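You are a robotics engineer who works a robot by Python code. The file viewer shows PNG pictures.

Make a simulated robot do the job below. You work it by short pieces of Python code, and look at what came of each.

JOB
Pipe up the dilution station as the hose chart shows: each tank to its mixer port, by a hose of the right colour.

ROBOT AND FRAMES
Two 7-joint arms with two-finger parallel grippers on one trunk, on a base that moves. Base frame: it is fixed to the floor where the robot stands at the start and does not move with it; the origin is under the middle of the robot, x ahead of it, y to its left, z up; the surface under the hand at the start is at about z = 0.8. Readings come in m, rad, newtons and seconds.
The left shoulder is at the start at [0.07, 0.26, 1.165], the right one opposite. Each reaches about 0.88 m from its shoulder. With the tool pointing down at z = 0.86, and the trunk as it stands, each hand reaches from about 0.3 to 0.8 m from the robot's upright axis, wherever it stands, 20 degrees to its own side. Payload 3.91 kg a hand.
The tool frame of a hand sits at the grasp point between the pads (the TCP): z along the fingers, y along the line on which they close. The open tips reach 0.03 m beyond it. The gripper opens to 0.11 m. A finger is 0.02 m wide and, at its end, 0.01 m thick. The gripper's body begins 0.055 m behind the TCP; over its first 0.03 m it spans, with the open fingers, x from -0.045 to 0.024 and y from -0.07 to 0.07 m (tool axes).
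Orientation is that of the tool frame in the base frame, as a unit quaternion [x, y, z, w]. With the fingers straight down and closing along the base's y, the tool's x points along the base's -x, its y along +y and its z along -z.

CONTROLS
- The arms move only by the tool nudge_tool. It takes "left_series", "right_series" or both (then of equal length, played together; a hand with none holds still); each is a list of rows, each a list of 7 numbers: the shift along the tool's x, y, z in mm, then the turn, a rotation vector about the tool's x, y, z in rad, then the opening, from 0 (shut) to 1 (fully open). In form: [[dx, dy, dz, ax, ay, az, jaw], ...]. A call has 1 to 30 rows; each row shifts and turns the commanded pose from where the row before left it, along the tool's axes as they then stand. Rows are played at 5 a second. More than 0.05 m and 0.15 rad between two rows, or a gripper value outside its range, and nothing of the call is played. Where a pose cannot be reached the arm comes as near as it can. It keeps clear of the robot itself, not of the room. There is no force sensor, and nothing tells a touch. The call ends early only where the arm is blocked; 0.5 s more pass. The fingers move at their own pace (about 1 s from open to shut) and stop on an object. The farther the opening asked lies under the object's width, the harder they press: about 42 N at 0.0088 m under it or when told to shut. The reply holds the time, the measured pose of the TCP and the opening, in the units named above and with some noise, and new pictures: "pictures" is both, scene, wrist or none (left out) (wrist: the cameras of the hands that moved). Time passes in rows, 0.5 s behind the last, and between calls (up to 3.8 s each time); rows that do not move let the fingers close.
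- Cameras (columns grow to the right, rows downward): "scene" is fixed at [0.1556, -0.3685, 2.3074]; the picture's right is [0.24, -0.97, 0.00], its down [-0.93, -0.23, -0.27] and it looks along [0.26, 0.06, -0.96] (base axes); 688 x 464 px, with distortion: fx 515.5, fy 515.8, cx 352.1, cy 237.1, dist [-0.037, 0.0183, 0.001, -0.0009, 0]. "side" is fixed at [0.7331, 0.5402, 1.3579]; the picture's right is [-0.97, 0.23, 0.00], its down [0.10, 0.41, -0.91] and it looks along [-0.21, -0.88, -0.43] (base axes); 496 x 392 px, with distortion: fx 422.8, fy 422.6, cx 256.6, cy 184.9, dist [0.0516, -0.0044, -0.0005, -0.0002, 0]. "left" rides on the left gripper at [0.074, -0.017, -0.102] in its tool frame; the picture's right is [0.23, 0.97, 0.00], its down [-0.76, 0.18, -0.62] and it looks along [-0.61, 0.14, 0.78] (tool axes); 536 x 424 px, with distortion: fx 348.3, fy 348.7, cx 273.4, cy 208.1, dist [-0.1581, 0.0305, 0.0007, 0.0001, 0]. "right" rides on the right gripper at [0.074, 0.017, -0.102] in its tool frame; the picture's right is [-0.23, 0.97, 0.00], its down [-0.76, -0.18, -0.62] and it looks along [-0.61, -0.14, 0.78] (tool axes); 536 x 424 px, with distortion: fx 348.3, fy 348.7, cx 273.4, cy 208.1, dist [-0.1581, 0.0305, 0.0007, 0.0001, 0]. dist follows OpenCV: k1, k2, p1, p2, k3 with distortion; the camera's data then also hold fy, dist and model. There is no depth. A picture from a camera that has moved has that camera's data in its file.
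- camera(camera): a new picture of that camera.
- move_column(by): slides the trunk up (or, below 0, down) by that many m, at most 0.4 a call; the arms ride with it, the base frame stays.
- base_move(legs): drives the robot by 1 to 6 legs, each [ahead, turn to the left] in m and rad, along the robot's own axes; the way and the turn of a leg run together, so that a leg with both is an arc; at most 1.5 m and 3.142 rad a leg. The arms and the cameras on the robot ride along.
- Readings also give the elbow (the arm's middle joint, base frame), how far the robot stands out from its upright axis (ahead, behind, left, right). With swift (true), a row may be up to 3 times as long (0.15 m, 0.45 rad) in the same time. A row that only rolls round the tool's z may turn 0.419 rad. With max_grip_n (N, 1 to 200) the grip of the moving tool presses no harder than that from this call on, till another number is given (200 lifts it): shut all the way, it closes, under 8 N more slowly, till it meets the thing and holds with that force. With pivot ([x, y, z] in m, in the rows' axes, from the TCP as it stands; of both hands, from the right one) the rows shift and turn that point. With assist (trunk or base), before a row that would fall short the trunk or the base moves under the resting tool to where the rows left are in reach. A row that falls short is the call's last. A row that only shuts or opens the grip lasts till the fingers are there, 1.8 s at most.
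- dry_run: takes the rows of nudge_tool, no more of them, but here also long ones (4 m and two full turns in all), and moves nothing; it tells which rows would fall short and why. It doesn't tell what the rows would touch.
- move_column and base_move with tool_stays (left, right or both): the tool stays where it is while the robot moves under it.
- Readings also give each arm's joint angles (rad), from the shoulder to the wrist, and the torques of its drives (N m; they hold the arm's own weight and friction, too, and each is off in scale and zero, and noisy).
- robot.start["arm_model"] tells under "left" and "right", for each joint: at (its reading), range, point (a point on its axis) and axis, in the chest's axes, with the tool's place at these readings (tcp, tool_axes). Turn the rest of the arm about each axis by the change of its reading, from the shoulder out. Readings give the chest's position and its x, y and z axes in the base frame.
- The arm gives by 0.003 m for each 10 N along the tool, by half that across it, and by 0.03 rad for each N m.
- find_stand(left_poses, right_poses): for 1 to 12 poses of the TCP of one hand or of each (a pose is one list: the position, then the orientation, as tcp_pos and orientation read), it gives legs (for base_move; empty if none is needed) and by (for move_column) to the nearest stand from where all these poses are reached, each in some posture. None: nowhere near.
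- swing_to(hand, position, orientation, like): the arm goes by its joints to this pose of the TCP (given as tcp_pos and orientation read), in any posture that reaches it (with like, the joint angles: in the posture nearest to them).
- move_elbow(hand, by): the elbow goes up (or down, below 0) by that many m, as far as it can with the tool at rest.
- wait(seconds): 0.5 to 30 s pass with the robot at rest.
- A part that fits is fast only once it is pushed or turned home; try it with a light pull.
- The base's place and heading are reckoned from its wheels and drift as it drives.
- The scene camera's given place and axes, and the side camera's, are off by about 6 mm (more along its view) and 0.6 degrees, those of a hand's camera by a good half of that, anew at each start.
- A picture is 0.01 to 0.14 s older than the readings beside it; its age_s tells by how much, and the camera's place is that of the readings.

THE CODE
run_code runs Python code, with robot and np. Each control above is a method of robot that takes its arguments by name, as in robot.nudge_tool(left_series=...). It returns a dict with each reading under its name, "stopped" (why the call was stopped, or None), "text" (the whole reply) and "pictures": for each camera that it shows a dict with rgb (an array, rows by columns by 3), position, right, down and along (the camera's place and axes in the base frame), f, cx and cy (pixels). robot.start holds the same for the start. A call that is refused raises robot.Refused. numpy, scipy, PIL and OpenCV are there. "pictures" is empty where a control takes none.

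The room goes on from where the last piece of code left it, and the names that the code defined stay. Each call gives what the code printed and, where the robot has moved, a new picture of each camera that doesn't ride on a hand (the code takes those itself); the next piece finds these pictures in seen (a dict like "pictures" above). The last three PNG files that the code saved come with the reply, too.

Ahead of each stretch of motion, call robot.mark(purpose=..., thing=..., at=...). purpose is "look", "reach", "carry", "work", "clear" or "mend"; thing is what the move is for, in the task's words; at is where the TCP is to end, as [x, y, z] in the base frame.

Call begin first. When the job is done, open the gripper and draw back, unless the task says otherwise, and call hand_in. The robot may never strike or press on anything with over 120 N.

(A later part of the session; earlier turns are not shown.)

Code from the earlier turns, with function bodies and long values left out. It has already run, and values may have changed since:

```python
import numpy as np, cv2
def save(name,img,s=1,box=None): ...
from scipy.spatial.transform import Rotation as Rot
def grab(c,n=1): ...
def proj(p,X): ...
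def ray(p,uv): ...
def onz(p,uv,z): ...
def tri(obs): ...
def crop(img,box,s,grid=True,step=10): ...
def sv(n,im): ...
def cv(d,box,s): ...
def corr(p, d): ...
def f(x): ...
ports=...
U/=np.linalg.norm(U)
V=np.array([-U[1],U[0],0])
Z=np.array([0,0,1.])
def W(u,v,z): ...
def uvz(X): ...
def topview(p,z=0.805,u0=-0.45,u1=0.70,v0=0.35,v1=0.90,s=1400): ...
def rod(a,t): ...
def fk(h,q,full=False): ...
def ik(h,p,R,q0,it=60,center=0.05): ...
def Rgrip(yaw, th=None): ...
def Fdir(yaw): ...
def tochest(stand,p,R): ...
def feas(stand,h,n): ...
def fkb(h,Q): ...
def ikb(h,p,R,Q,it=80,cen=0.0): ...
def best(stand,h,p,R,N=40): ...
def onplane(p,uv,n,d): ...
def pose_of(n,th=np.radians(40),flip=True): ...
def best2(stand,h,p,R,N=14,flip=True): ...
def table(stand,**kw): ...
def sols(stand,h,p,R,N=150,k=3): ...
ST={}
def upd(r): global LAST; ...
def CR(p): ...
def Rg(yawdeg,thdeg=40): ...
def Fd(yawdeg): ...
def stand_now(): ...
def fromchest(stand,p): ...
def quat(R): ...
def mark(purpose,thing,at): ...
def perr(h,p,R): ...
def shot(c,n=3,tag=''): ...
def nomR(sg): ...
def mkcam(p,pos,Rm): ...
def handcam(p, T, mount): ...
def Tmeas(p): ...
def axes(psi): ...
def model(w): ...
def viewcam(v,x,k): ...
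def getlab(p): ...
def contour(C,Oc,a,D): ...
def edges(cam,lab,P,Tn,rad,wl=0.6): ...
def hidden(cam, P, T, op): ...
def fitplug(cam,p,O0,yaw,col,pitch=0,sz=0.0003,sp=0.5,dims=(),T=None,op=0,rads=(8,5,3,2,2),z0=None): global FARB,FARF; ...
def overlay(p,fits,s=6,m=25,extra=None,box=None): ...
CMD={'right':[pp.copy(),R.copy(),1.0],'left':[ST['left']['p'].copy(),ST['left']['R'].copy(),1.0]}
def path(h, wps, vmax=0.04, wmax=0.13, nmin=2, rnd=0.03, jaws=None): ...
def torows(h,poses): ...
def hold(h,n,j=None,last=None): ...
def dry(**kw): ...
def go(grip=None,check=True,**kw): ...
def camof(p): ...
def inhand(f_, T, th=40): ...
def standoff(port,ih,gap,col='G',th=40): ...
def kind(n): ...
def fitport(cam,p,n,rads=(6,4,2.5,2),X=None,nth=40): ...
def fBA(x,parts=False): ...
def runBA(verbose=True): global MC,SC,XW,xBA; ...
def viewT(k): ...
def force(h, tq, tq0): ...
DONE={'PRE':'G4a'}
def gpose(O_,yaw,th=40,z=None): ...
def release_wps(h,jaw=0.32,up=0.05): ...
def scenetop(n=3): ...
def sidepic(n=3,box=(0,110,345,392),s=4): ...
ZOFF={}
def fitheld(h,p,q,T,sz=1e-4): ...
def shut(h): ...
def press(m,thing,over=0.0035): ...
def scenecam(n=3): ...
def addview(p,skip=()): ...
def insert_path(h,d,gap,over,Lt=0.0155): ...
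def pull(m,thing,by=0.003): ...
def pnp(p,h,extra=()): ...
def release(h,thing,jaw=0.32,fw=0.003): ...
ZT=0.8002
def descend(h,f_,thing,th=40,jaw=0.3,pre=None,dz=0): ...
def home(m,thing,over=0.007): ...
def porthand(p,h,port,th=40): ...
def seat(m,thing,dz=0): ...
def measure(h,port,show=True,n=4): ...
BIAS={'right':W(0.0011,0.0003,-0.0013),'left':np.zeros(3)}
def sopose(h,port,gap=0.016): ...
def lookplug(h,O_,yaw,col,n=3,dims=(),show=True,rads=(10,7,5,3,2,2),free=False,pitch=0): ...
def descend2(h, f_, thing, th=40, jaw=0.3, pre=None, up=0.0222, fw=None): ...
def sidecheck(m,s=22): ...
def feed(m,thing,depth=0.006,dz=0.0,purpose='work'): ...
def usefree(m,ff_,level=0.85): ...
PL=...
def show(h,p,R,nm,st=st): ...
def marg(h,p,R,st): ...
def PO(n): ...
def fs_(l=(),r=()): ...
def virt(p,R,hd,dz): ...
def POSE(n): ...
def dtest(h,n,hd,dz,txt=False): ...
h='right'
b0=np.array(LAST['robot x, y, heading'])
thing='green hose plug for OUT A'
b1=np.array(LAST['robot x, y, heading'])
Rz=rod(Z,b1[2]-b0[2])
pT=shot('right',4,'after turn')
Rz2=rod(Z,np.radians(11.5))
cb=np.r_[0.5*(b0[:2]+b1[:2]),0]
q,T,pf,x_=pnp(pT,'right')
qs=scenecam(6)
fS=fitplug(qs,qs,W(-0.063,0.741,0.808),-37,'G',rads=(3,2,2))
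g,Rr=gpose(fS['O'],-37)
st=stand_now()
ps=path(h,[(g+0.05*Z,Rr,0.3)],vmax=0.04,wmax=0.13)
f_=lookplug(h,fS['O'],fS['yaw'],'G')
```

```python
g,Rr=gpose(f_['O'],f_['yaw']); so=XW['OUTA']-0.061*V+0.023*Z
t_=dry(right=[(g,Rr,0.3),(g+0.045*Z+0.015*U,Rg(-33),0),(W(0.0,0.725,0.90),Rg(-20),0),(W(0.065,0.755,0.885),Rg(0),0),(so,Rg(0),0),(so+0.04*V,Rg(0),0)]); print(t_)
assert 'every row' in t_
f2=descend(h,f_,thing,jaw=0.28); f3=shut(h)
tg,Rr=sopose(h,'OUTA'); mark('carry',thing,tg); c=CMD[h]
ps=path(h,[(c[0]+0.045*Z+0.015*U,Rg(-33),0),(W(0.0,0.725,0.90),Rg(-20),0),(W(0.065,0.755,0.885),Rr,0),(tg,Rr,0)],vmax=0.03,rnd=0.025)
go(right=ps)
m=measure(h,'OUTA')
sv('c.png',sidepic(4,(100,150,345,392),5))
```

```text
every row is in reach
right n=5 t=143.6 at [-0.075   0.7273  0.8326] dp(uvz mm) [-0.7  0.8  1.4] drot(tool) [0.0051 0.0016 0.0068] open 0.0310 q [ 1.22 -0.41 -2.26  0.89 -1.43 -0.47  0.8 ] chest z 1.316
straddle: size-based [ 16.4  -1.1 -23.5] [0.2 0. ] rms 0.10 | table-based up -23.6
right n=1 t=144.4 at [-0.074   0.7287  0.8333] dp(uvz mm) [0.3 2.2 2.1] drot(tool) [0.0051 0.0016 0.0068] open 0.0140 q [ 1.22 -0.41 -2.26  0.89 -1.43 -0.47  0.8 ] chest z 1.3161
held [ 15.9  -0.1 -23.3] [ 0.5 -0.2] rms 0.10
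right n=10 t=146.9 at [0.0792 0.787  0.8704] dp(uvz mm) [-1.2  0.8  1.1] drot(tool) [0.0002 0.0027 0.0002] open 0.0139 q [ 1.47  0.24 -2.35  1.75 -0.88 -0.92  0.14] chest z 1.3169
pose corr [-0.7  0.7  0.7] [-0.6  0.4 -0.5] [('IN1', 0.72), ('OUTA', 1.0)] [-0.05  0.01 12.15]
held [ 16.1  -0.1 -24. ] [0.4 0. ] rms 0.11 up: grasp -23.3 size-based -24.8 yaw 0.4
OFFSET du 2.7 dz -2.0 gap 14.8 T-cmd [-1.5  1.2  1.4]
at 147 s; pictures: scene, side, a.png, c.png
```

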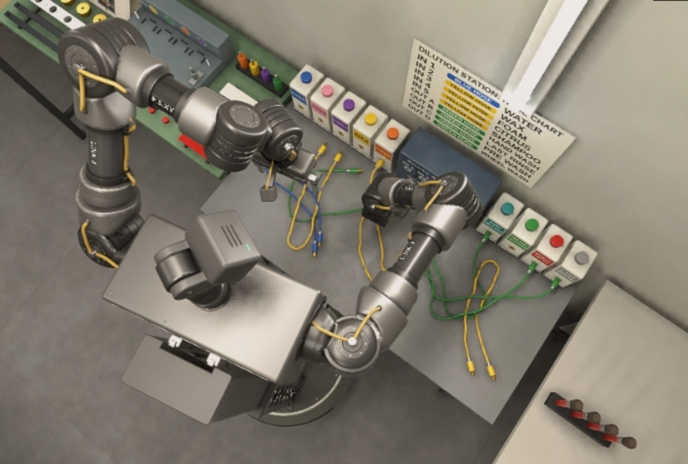

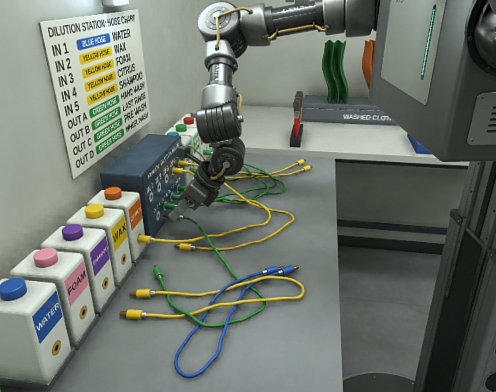

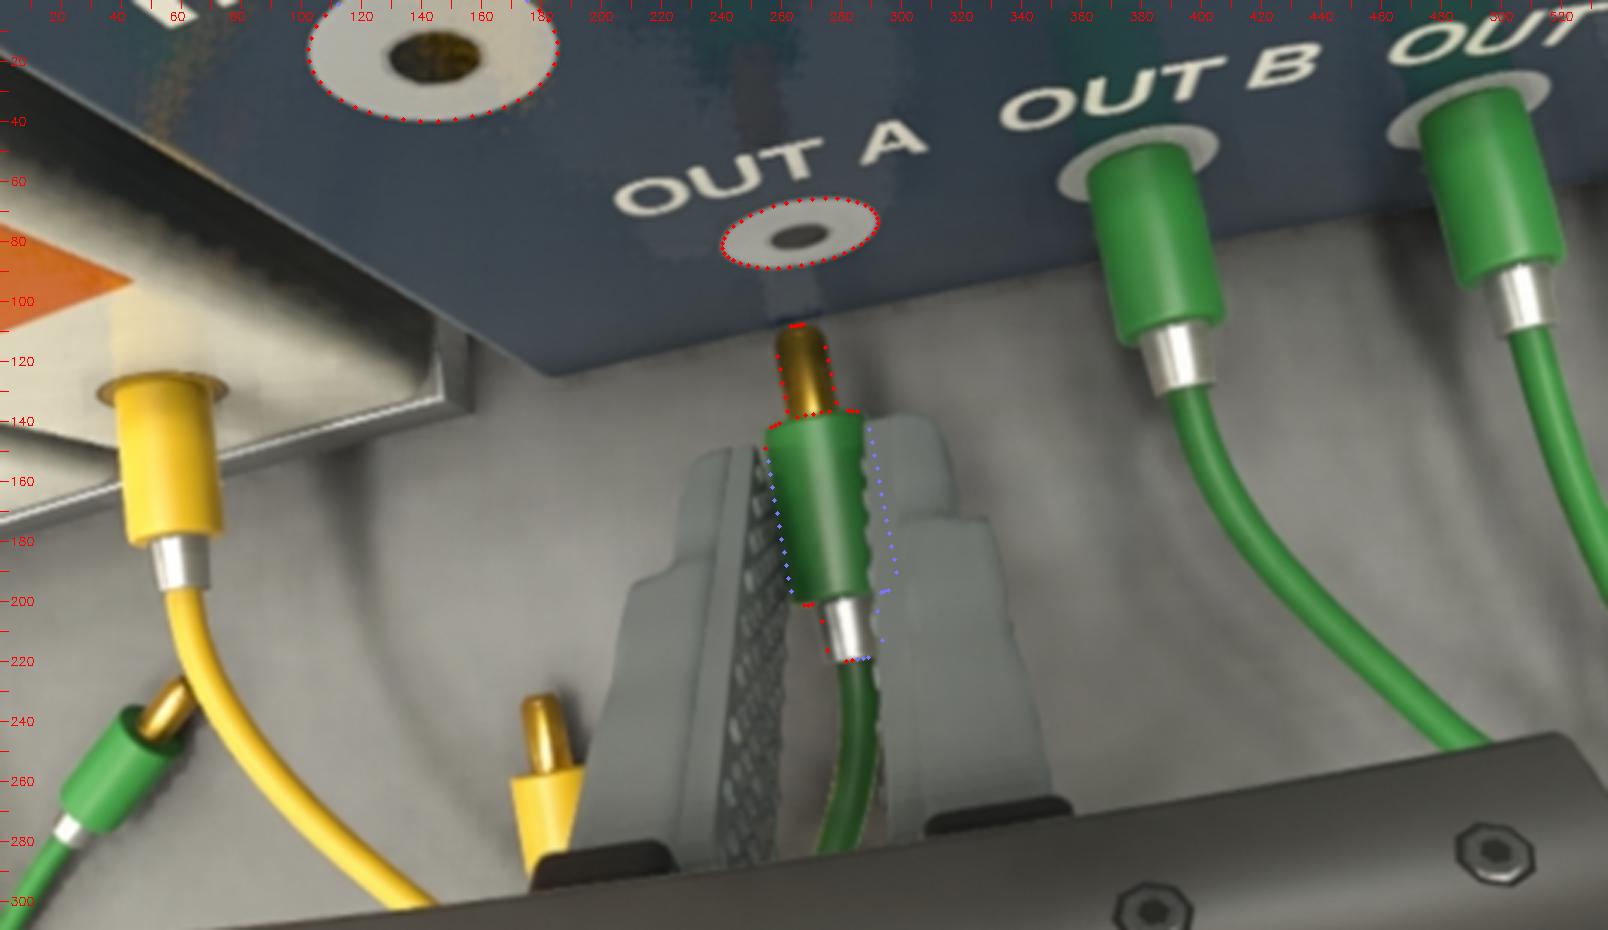

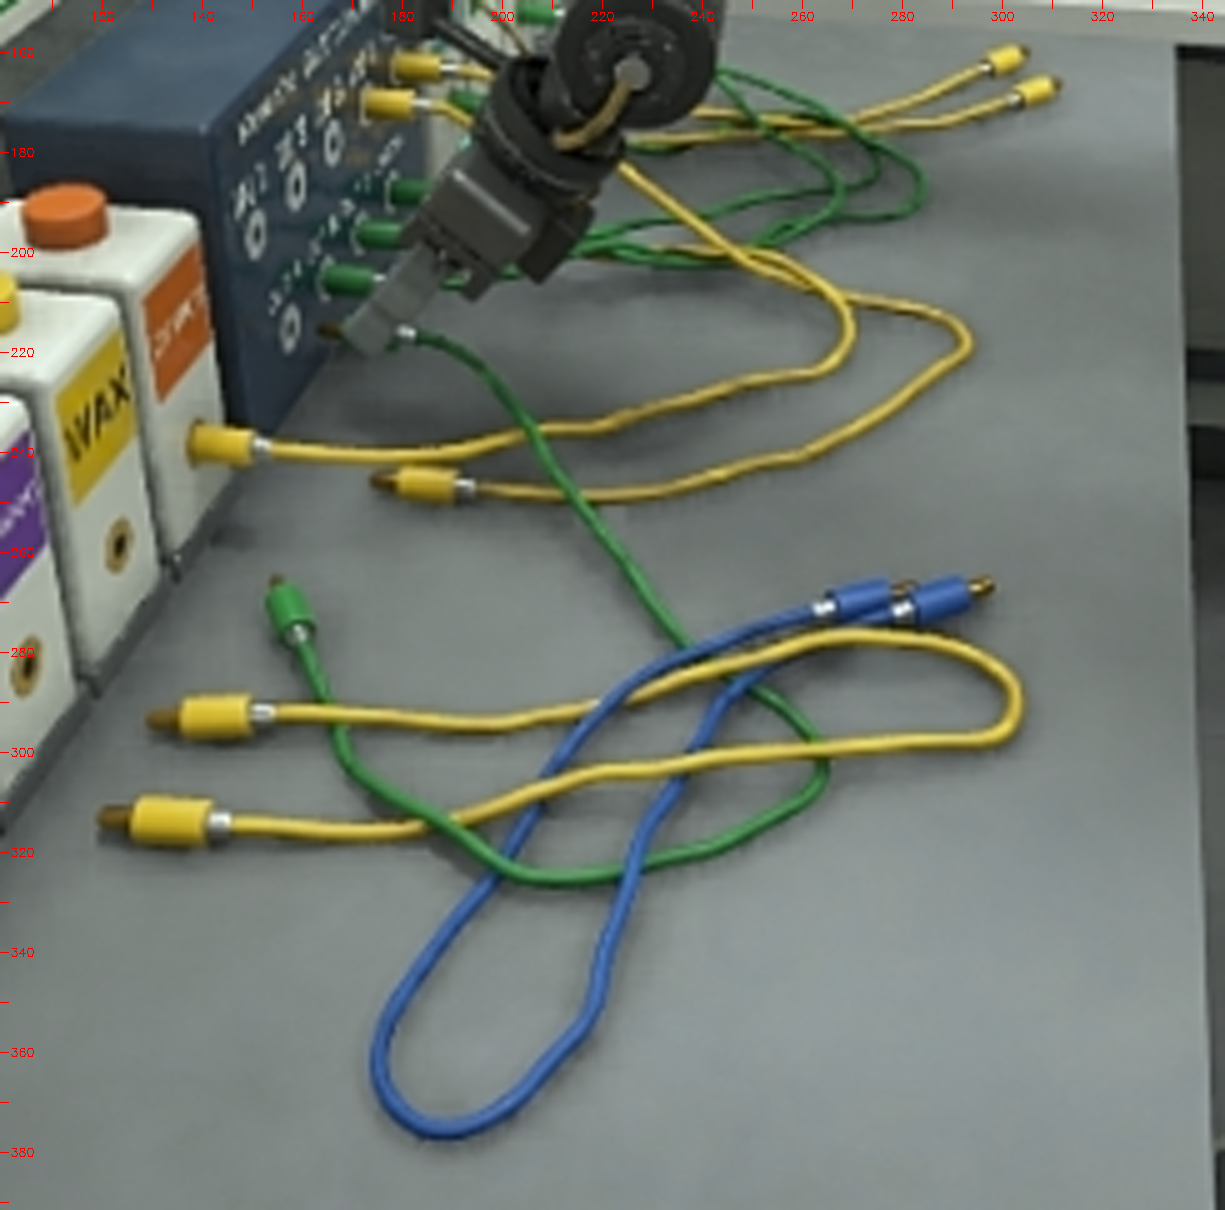

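```python
ok=seat(m,thing); print(ok)
pS=grab('side',10); qS=dict(SC['side']); qS['rgb']=pS['rgb']; qS.pop('lab',None)
sv('c.png',topview(qS,z=0.806,u0=-0.40,u1=0.14,v0=0.40,v1=0.86,s=2400))
qs=scenecam(8); sv('b.png',topview(qs,z=0.806,u0=-0.40,u1=0.14,v0=0.40,v1=0.86,s=2400))
```

```text
right n=5 t=148.4 at [0.0824 0.806  0.8697] dp(uvz mm) [-0.6 -1.9  2.4] drot(tool) [0.002  0.0023 0.0009] open 0.0139 q [ 1.41  0.34 -2.21  1.7  -0.84 -0.93 -0.07] chest z 1.3145
force [ 0.9  3.  -0.3]
tip-port (u,v,z mm), if the plug has not slipped [-0.1  5.2  0.3] ['IN1', 'IN2', 'OUTA']
right n=3 t=149.4 at [0.0823 0.8161 0.869 ] dp(uvz mm) [-0.7 -7.4  1.7] drot(tool) [ 0.0029 -0.0043  0.0008] open 0.0139 q [ 1.39  0.37 -2.15  1.66 -0.82 -0.91 -0.17] chest z 1.3143
push force [ 3.2 12.6 -2.7]
seated: port in hand (array([ 28.3,  -0.5, -24.2]), ['IN1', 'IN2', 'OUTA']) plug [ 16.1  -0.1 -24. ]
right n=2 t=150.2 at [0.082  0.816  0.8699] dp(uvz mm) [-1.   2.9  2.6] drot(tool) [0.0036 0.0129 0.0023] open 0.0139 q [ 1.38  0.37 -2.15  1.67 -0.83 -0.94 -0.15] chest z 1.3136
force change [ -4.8 -17.    1.3] tcp moved [-0.3 -0.1  0.9]
pulled: port in hand (array([ 28.4,  -0.4, -24.1]), ['IN1', 'IN2', 'OUTA'])
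True
at 150 s; pictures: scene, side, a.png, c.png, b.png
```

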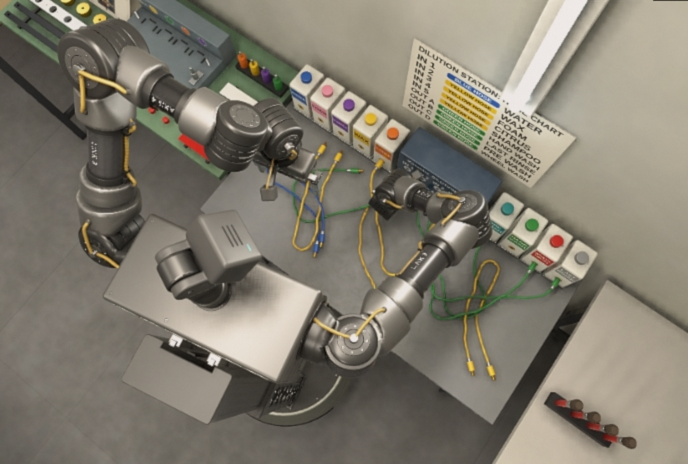

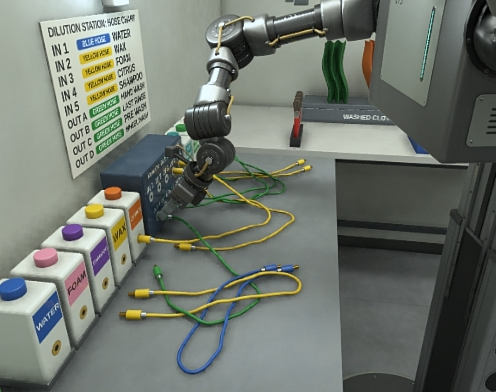

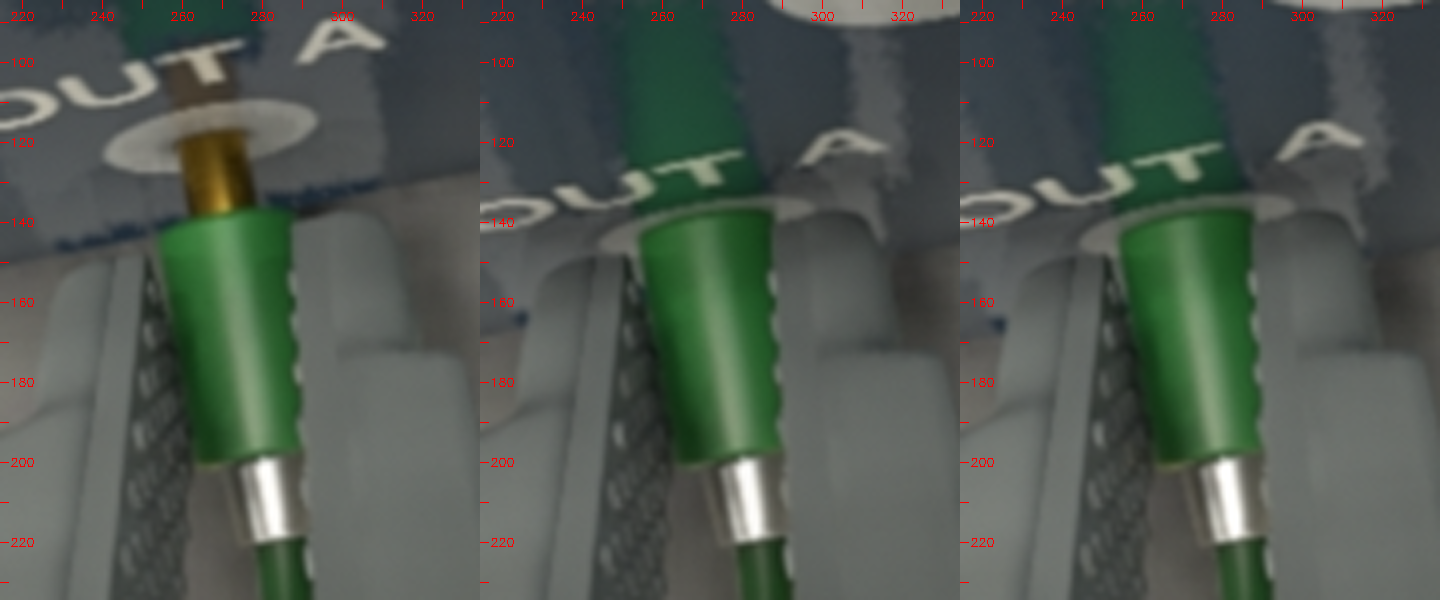

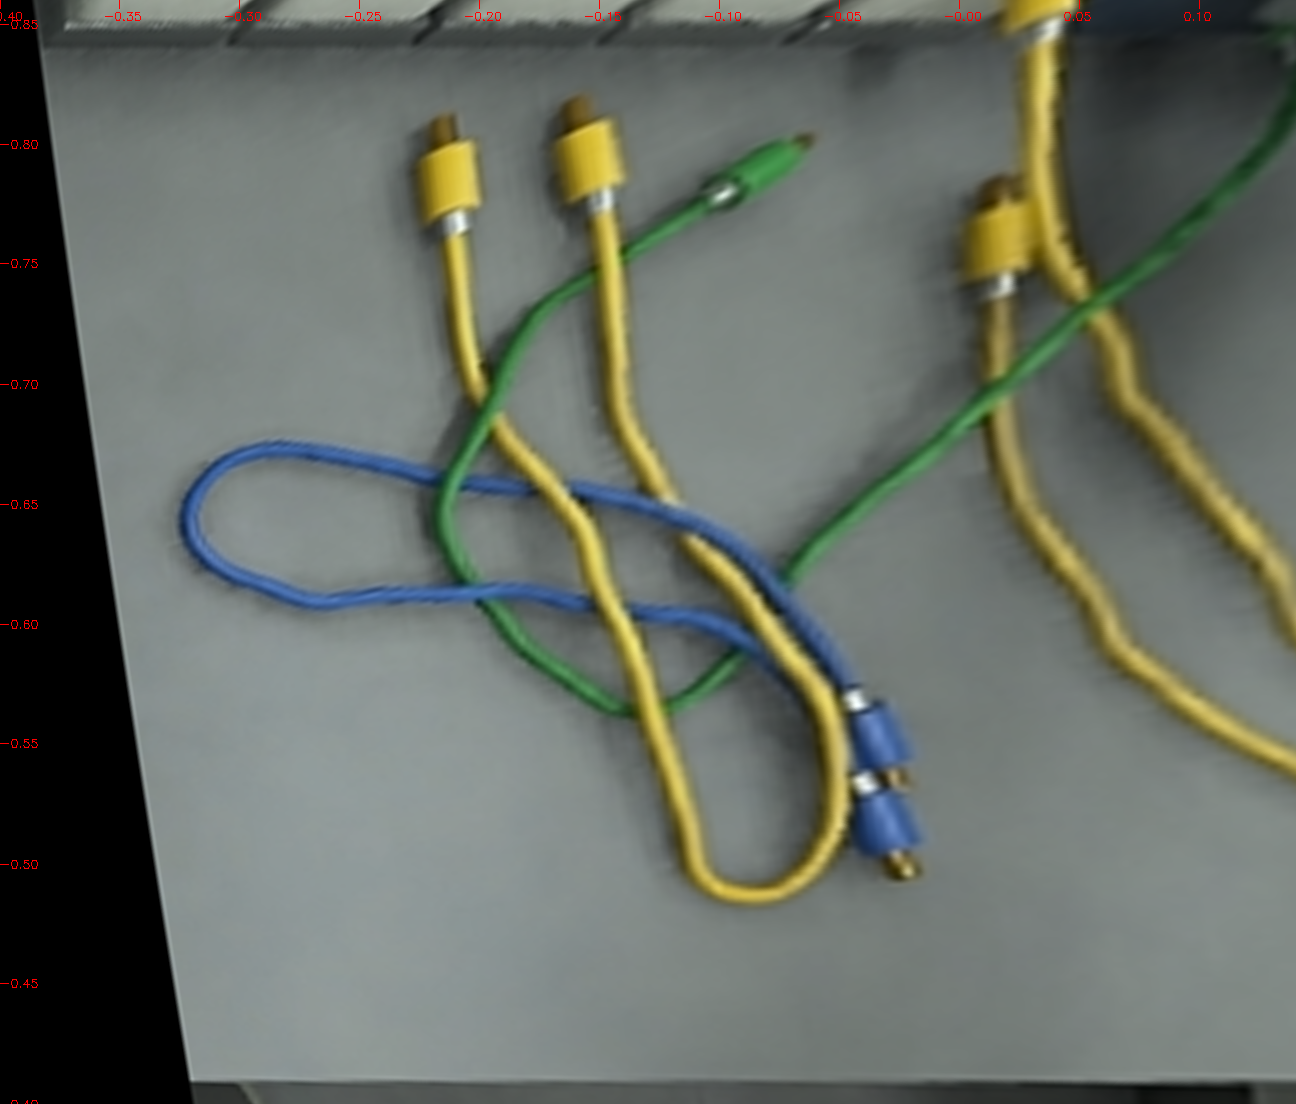

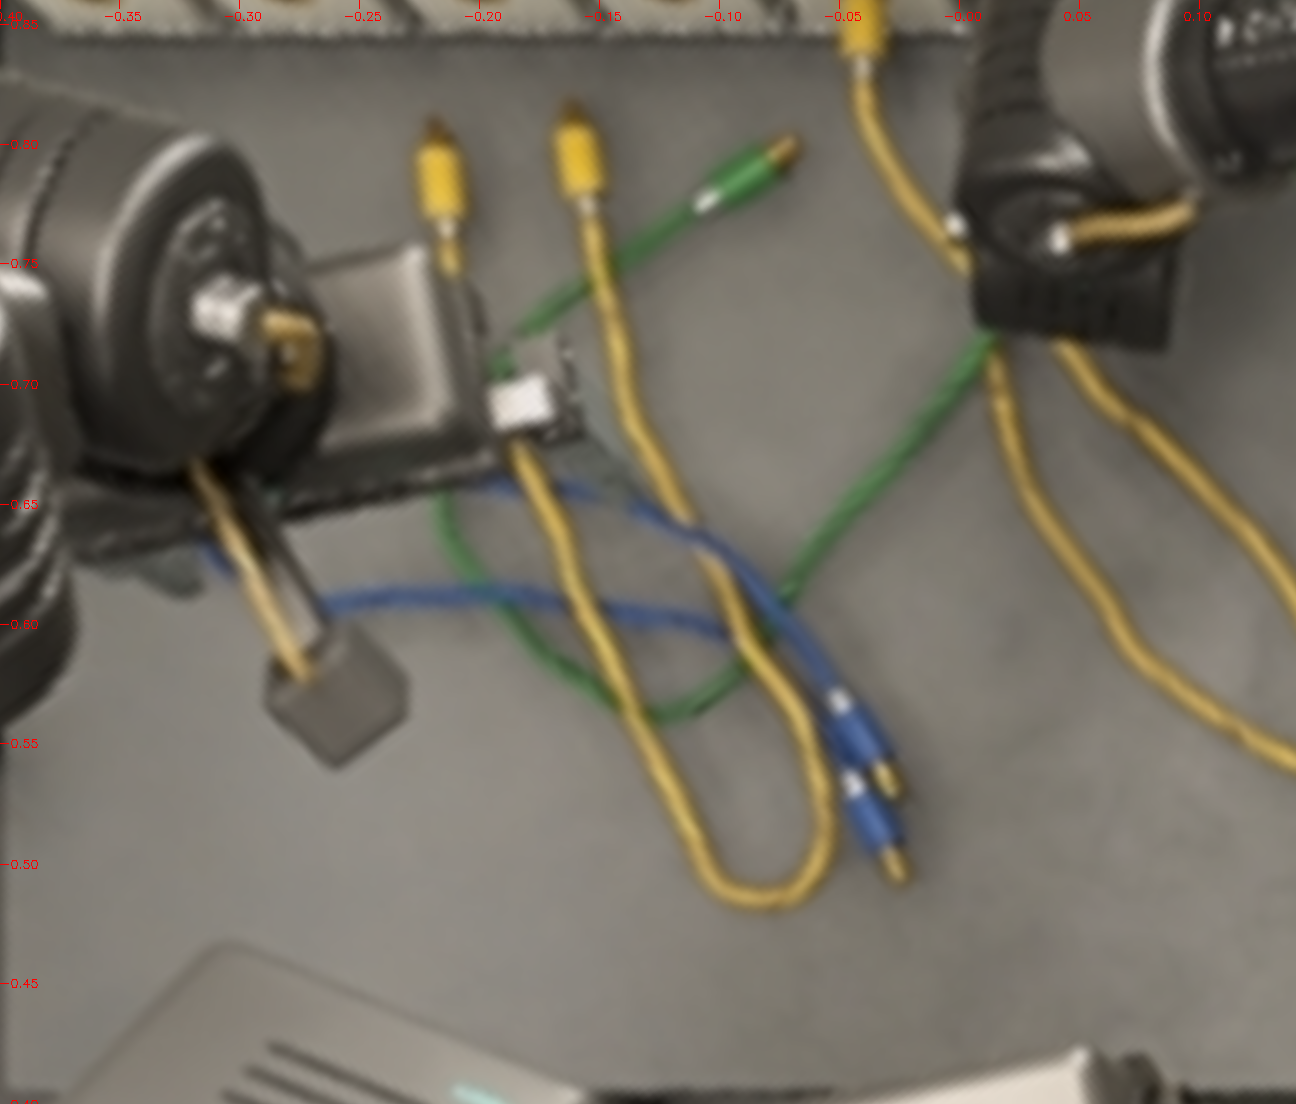

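```python
DONE['OUTA']='G1b'
def fixfit(u,v,y,col,show=True):
    a=fitplug(qs,qs,W(u,v,0.808),y,col,rads=(3,2,2)); b=fitplug(qS,qS,W(u,v,0.808),y,col,rads=(4,3,2,2))
    print('scene',uvz(a['O']),round(a['yaw'],1),'side',uvz(b['O']),round(b['yaw'],1)); return a
for nm,(u,v,y,col) in dict(Y1a=(-0.216,0.785,6,'Y'),Y1b=(-0.159,0.794,10,'Y'),G1a=(-0.089,0.786,-57,'G')).items():
    a=fixfit(u,v,y,col); PL[nm]=(uvz(a['O'])[0],uvz(a['O'])[1],a['yaw'])
for hd in (0,5,10): print(hd,{n:dtest('right',n,hd,0) for n in ['Y1b','G1a']})
g,Rr=POSE('Y1a'); cl=CMD['left']
print(Rot.from_matrix(cl[1].T@Rr).as_rotvec())
Rm=Rg(-88,22)
psl=path('left',[(W(-0.12,0.60,1.19),Rm,0.6),(W(-0.20,0.725,0.99),Rg(0),0.3)],vmax=0.04,wmax=0.135,rnd=0.08)
c=CMD['right']; psr=[(c[0]+0.0035*V,c[1],0.3)]*3
print(len(psl)); print(dry(left=psl))
print(max(np.linalg.norm(r_[3:6]) for r_ in torows('left',psl)))
```

```text
scene [-0.2157  0.7828  0.808 ] 6.0 side [-0.2151  0.7825  0.808 ] 6.4
scene [-0.158   0.7906  0.808 ] 9.0 side [-0.1566  0.7915  0.808 ] 13.5
scene [-0.0901  0.7857  0.808 ] -55.8 side [-0.0913  0.785   0.808 ] -58.4
0 {'Y1b': 'ok', 'G1a': 'B0.01'}
5 {'Y1b': 'ok', 'G1a': 'ok'}
10 {'Y1b': 'ok', 'G1a': 'A0.04'}
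[ 1.0415  0.049  -2.8636]
24
every row is in reach
0.13342771826735395
at 150 s; pictures: scene, side
```

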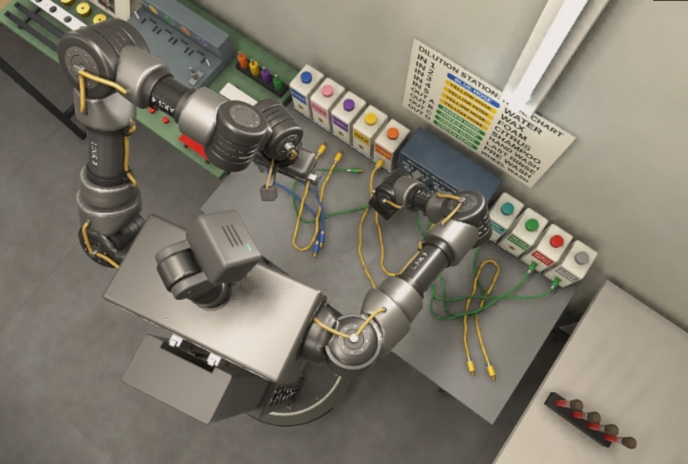

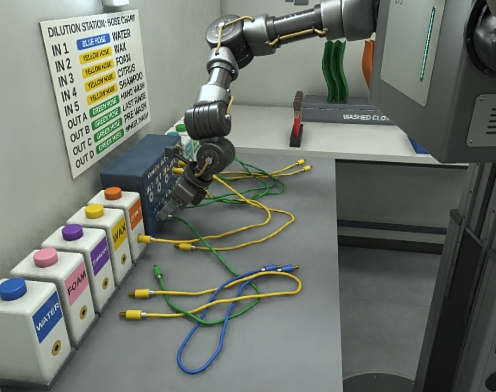

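```python
release('right',thing,jaw=0.3,fw=0.0025)
thing='yellow hose plug for FOAM'; g,Rr=POSE('Y1a'); mark('reach',thing,g)
c=CMD['right']; psr=path('right',[(c[0]+0.04*Z-0.03*V,c[1],0.3),(W(0.08,0.745,0.95),c[1],0.3)],vmax=0.03)
psl=path('left',[(W(-0.12,0.60,1.19),Rm,0.6),(W(-0.20,0.725,0.99),Rg(0),0.3)],vmax=0.04,wmax=0.135,rnd=0.08)
go(left=psl,right=psr)
pL1=shot('left',4,'left in'); q,T=camof(pL1)
pf=[g_ for g_ in (fitport(q,pL1,n_) for n_ in ports if n_ not in DONE) if g_]
print([(g_['n'],np.round(g_['d'],1).tolist(),round(float(g_['good']),2),round(float(g_['score']))) for g_ in pf])
sv('a.png',overlay(pL1,pf,3,box=(0,0,536,330)))
```

```text
right n=2 t=151.0 at [0.083  0.8163 0.8669] dp(uvz mm) [-0.   0.7 -0.4] drot(tool) [ 0.0011  0.0053 -0.0011] open 0.0328 q [ 1.38  0.37 -2.15  1.66 -0.84 -0.93 -0.15] chest z 1.3138
left n=24 t=156.1 at [-0.2023  0.7263  0.9893] dp(uvz mm) [-2.3  1.3 -0.7] drot(tool) [-0.0009  0.0007  0.002 ] open 0.0334 q [ 1.51  0.32 -1.89  1.96 -1.13 -0.86 -0.24] chest z 1.3122
right n=24 t=156.1 at [0.0809 0.7442 0.9516] dp(uvz mm) [ 0.9 -0.8  1.6] drot(tool) [ 0.0011  0.0053 -0.0011] open 0.0328 q [ 1.56  0.23 -2.18  2.06 -1.42 -0.91  0.62] chest z 1.3122
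[('WATER', [-1.1, 0.1, 11.1], 1.0, 39), ('FOAM', [-0.3, -0.0, 11.1], 1.0, 40), ('SHAMPOO', [-0.4, -0.3, 11.2], 1.0, 41), ('WAX', [0.2, -0.4, 11.2], 1.0, 36)]
at 156 s; pictures: scene, side, a.png
```

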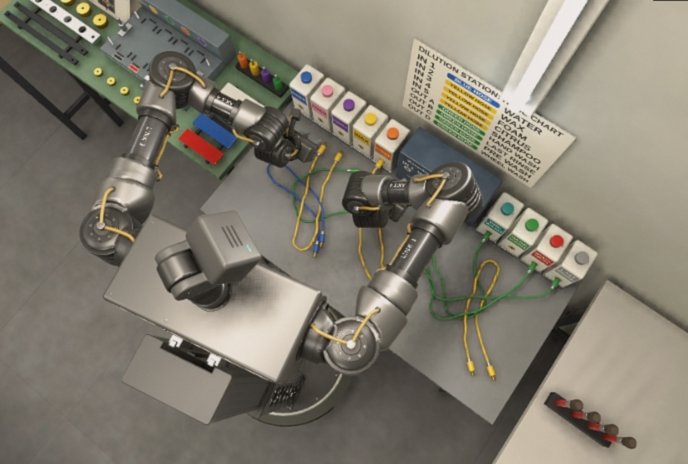

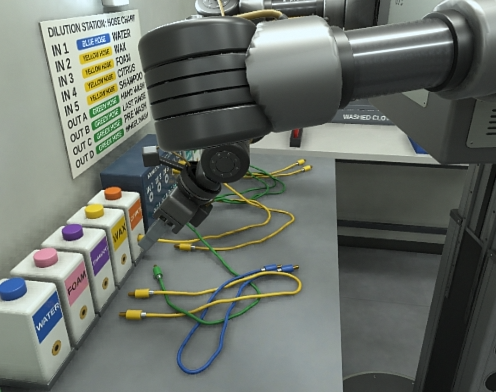

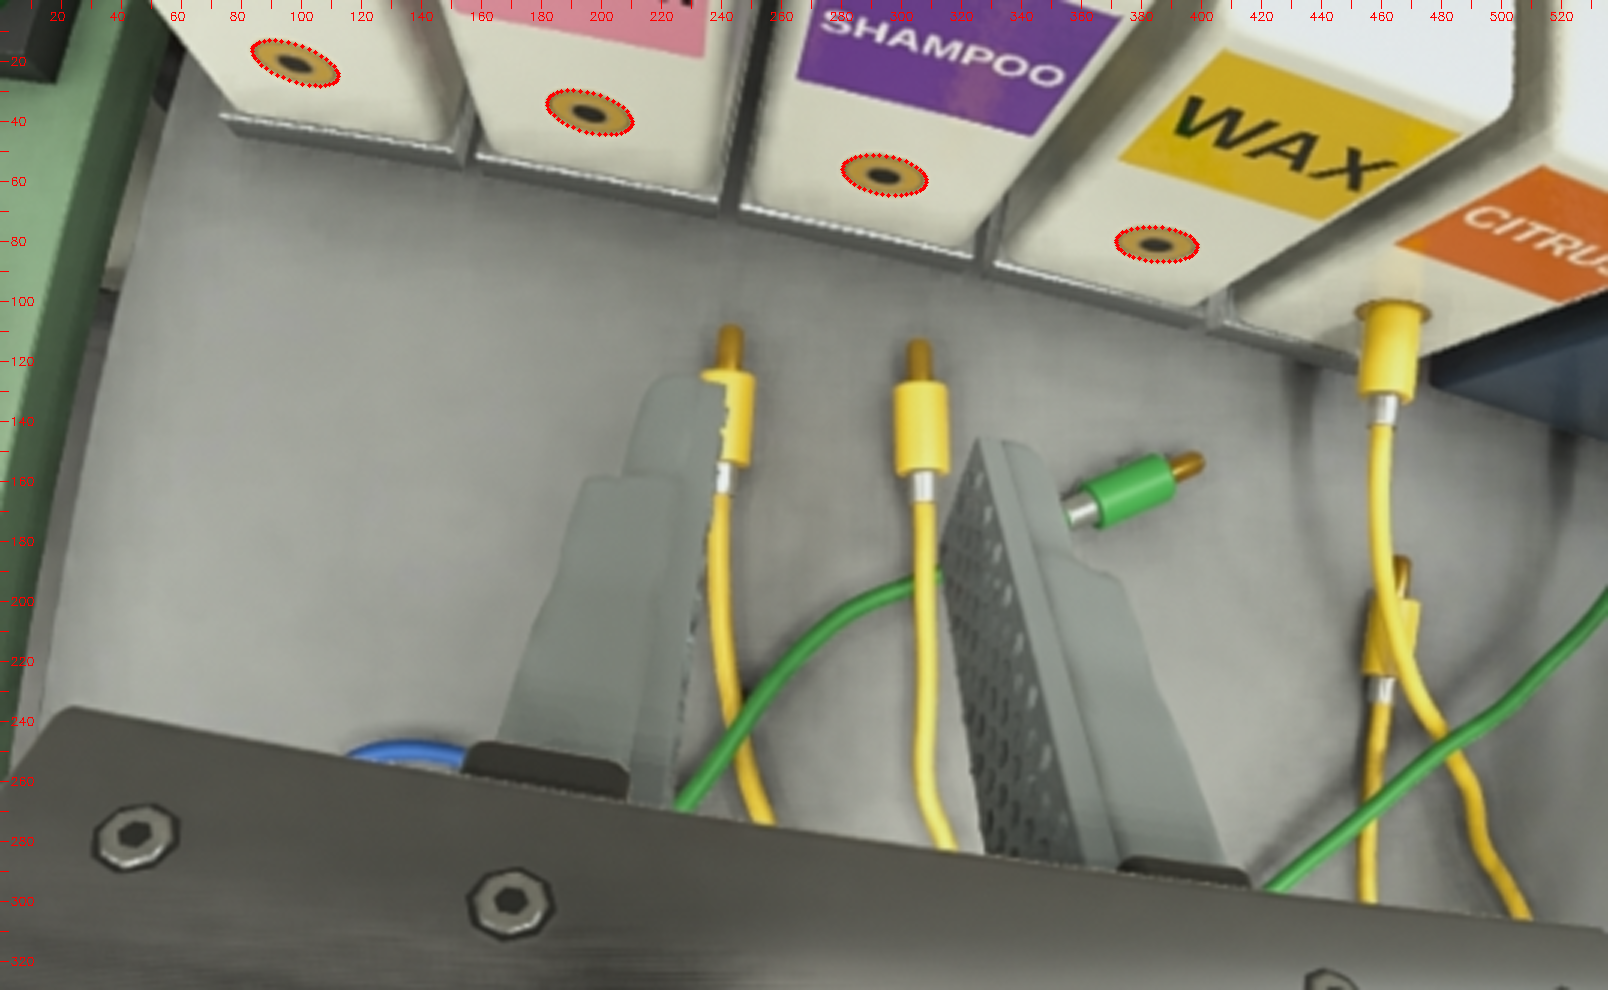

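```python
h='left'; addview(pL1)
go(left=path(h,[(g+0.06*Z,Rr,0.3)],vmax=0.035))
pL2=shot('left',4,'left pre'); addview(pL2); runBA(True)
u,v,y=PL['Y1a']; f_=lookplug(h,W(u,v,0.808),y,'Y')
ff_=fitplug(camof(f_['p'])[0],f_['p'],f_['O'],f_['yaw'],'Y',T=f_['T'],op=f_['p']['open'],sz=0.01); print('size-based',uvz(ff_['O']))
```

```text
added [('WATER', [-1.1, 0.1, 11.1]), ('FOAM', [-0.3, -0.0, 11.1]), ('SHAMPOO', [-0.4, -0.3, 11.2]), ('WAX', [0.2, -0.4, 11.2])]
left n=5 t=157.5 at [-0.216   0.7661  0.89  ] dp(uvz mm) [-2.  -0.  -1.2] drot(tool) [ 0.0017 -0.0013  0.0019] open 0.0334 q [ 1.34  0.28 -1.99  1.62 -0.75 -0.89 -0.54] chest z 1.3138
added [('FOAM', [0.7, -0.7, 11.1]), ('SHAMPOO', [0.9, -0.8, 11.2]), ('WAX', [2.0, -1.0, 11.2])]
it 2 world [ 0.0018  0.8464 -0.0002  0.85    0.91    0.8449] table 0.8018228230638674 sd [0.0011 0.0006 0.0002 0.001  0.001  0.001 ] 0.0010307198359058036
u [-0.3413 -0.2636 -0.1858 -0.1079 -0.03    0.0569  0.1091  0.161   0.2132  0.2652  0.0831  0.1351  0.1871  0.2392  0.3531  0.431   0.5091  0.5871]
[-0.0021 -0.0022  0.0034 -0.0018 -0.0001  0.0052] [ 0.0033  0.0005  0.0001  0.0008  0.0006 -0.0042] 
sd [0.0005 0.0003 0.0011 0.0019 0.0016 0.0014 0.0005 0.0003 0.001  0.0015 0.0013 0.0012]
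base [-0.002   0.001   0.0042] finger [-0.0008 -0.0004  0.0011]
rms [0.23, 0.32, 0.16, 0.21, 0.24, 0.18, 0.13, 0.07, 0.28, 0.03, 0.01, 0.04, 0.04, 0.04, 0.04, 0.03, 0.03, 0.39, 0.51]
pose corr [[-0.5 -0.7  0.2  0.5 -0.2 -0.3]
 [-0.7 -0.1 -0.4 -0.2 -0.2  0.2]
 [-0.1 -0.3  0.5  0.2  0.1  0.3]
 [ 0.5  0.6 -0.2  0.2 -0.4  0.4]
 [-0.2  0.3  0.4  0.4  0.2  0. ]
 [-0.3  0.4  0.3  0.3  0.1 -0.7]
 [-0.  -0.4 -0.3 -0.4 -0.1 -0.6]
 [ 0.6  0.4 -0.1  0.4  0.  -0.3]]
plug [-0.2151  0.7816  0.8081] yaw 6.0 pitch -0.5 rms 0.14 used 60 T-cmd [-1.8 -0.7 -1.2]
size-based [-0.2152  0.7816  0.8085]
at 158 s; pictures: scene, side, a.png
```

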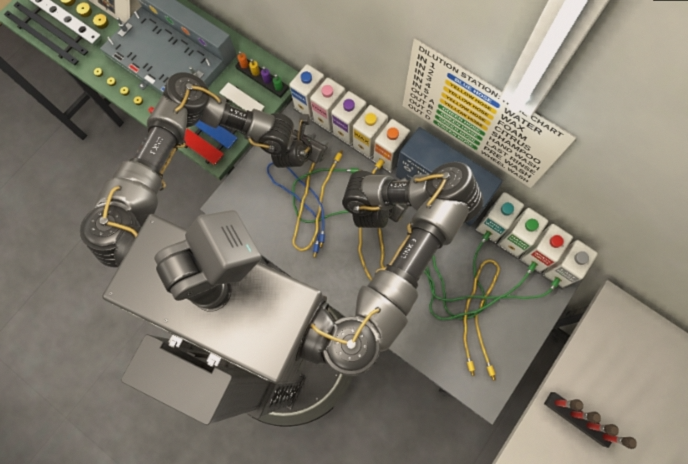

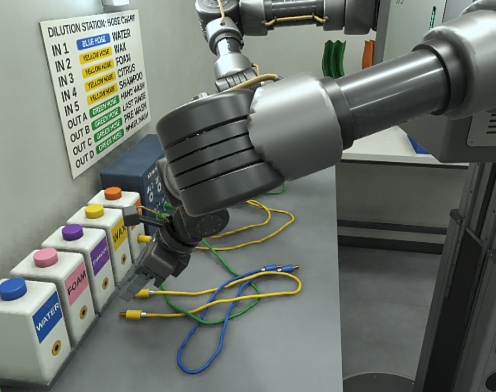

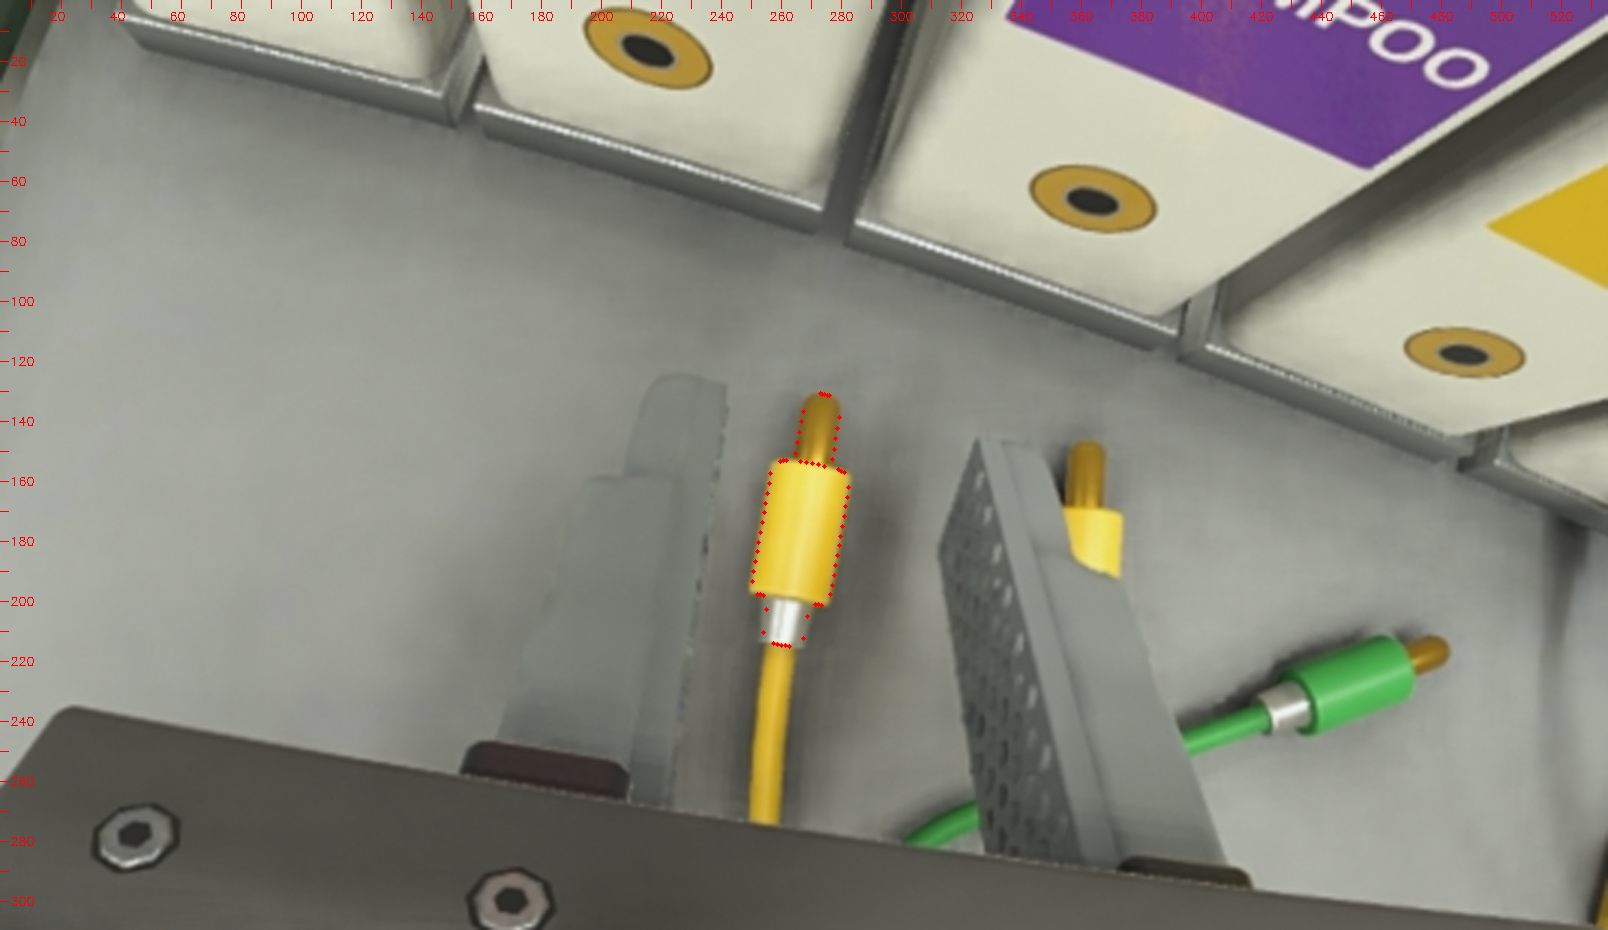

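```python
ZOFF['left']=-0.001; BIAS['left']=-0.0018*U-0.0005*V-0.001*Z; BIAS['right']=0.0003*V+0.0005*Z
f2=descend(h,f_,thing,jaw=0.28); f3=shut(h)
tg,Rr=sopose(h,'FOAM'); mark('carry',thing,tg); c=CMD[h]
ps=path(h,[(c[0]+0.028*Z-0.012*U,c[1],0),(tg-0.012*V,Rr,0),(tg,Rr,0)],vmax=0.02,rnd=0.012)
go(left=ps)
m=measure(h,'FOAM'); ff_=sidecheck(m)
```

```text
left n=5 t=158.9 at [-0.2126  0.7666  0.8335] dp(uvz mm) [-1.1  1.   1.3] drot(tool) [ 0.0001 -0.0017  0.0007] open 0.0304 q [ 1.26  0.23 -2.1   1.48 -0.54 -0.86 -0.65] chest z 1.3139
straddle: size-based [ 16.8   1.3 -22.5] [-0.  -0.2] rms 0.13 | table-based up -24.6
left n=1 t=159.7 at [-0.2126  0.7666  0.8334] dp(uvz mm) [-1.1  1.   1.2] drot(tool) [0.0021 0.0006 0.0018] open 0.0148 q [ 1.26  0.23 -2.1   1.48 -0.54 -0.86 -0.65] chest z 1.3139
held [ 16.9  -0.2 -22.8] [ 0.8 -0.1] rms 0.13
left n=6 t=161.4 at [-0.2634  0.7838  0.8737] dp(uvz mm) [-0.  -1.2 -0.1] drot(tool) [ 0.0031 -0.0018  0.0013] open 0.0148 q [ 1.38  0.37 -2.14  1.57 -0.44 -0.72 -0.81] chest z 1.3139
pose corr [-0.3  0.5 -0.7] [ 0.2  0.9 -1. ] [('WATER', 1.0), ('FOAM', 1.0), ('SHAMPOO', 1.0)] [ 0.02  0.   11.03]
held [ 16.8   0.1 -22.5] [ 0.4 -0. ] rms 0.14 up: grasp -22.8 size-based -22.3 yaw 0.6
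OFFSET du -1.2 dz -0.2 gap 16.8 T-cmd [-0.1 -1.2 -1. ]
free (array([ 16.7566,   0.118 , -22.1963]), np.float64(0.39720397515317785), np.float64(-0.24485360335342674)) rms 0.13 port-tip [-1.3 16.9 -0.4]
at 162 s; pictures: scene, side, a.png, c.png
```

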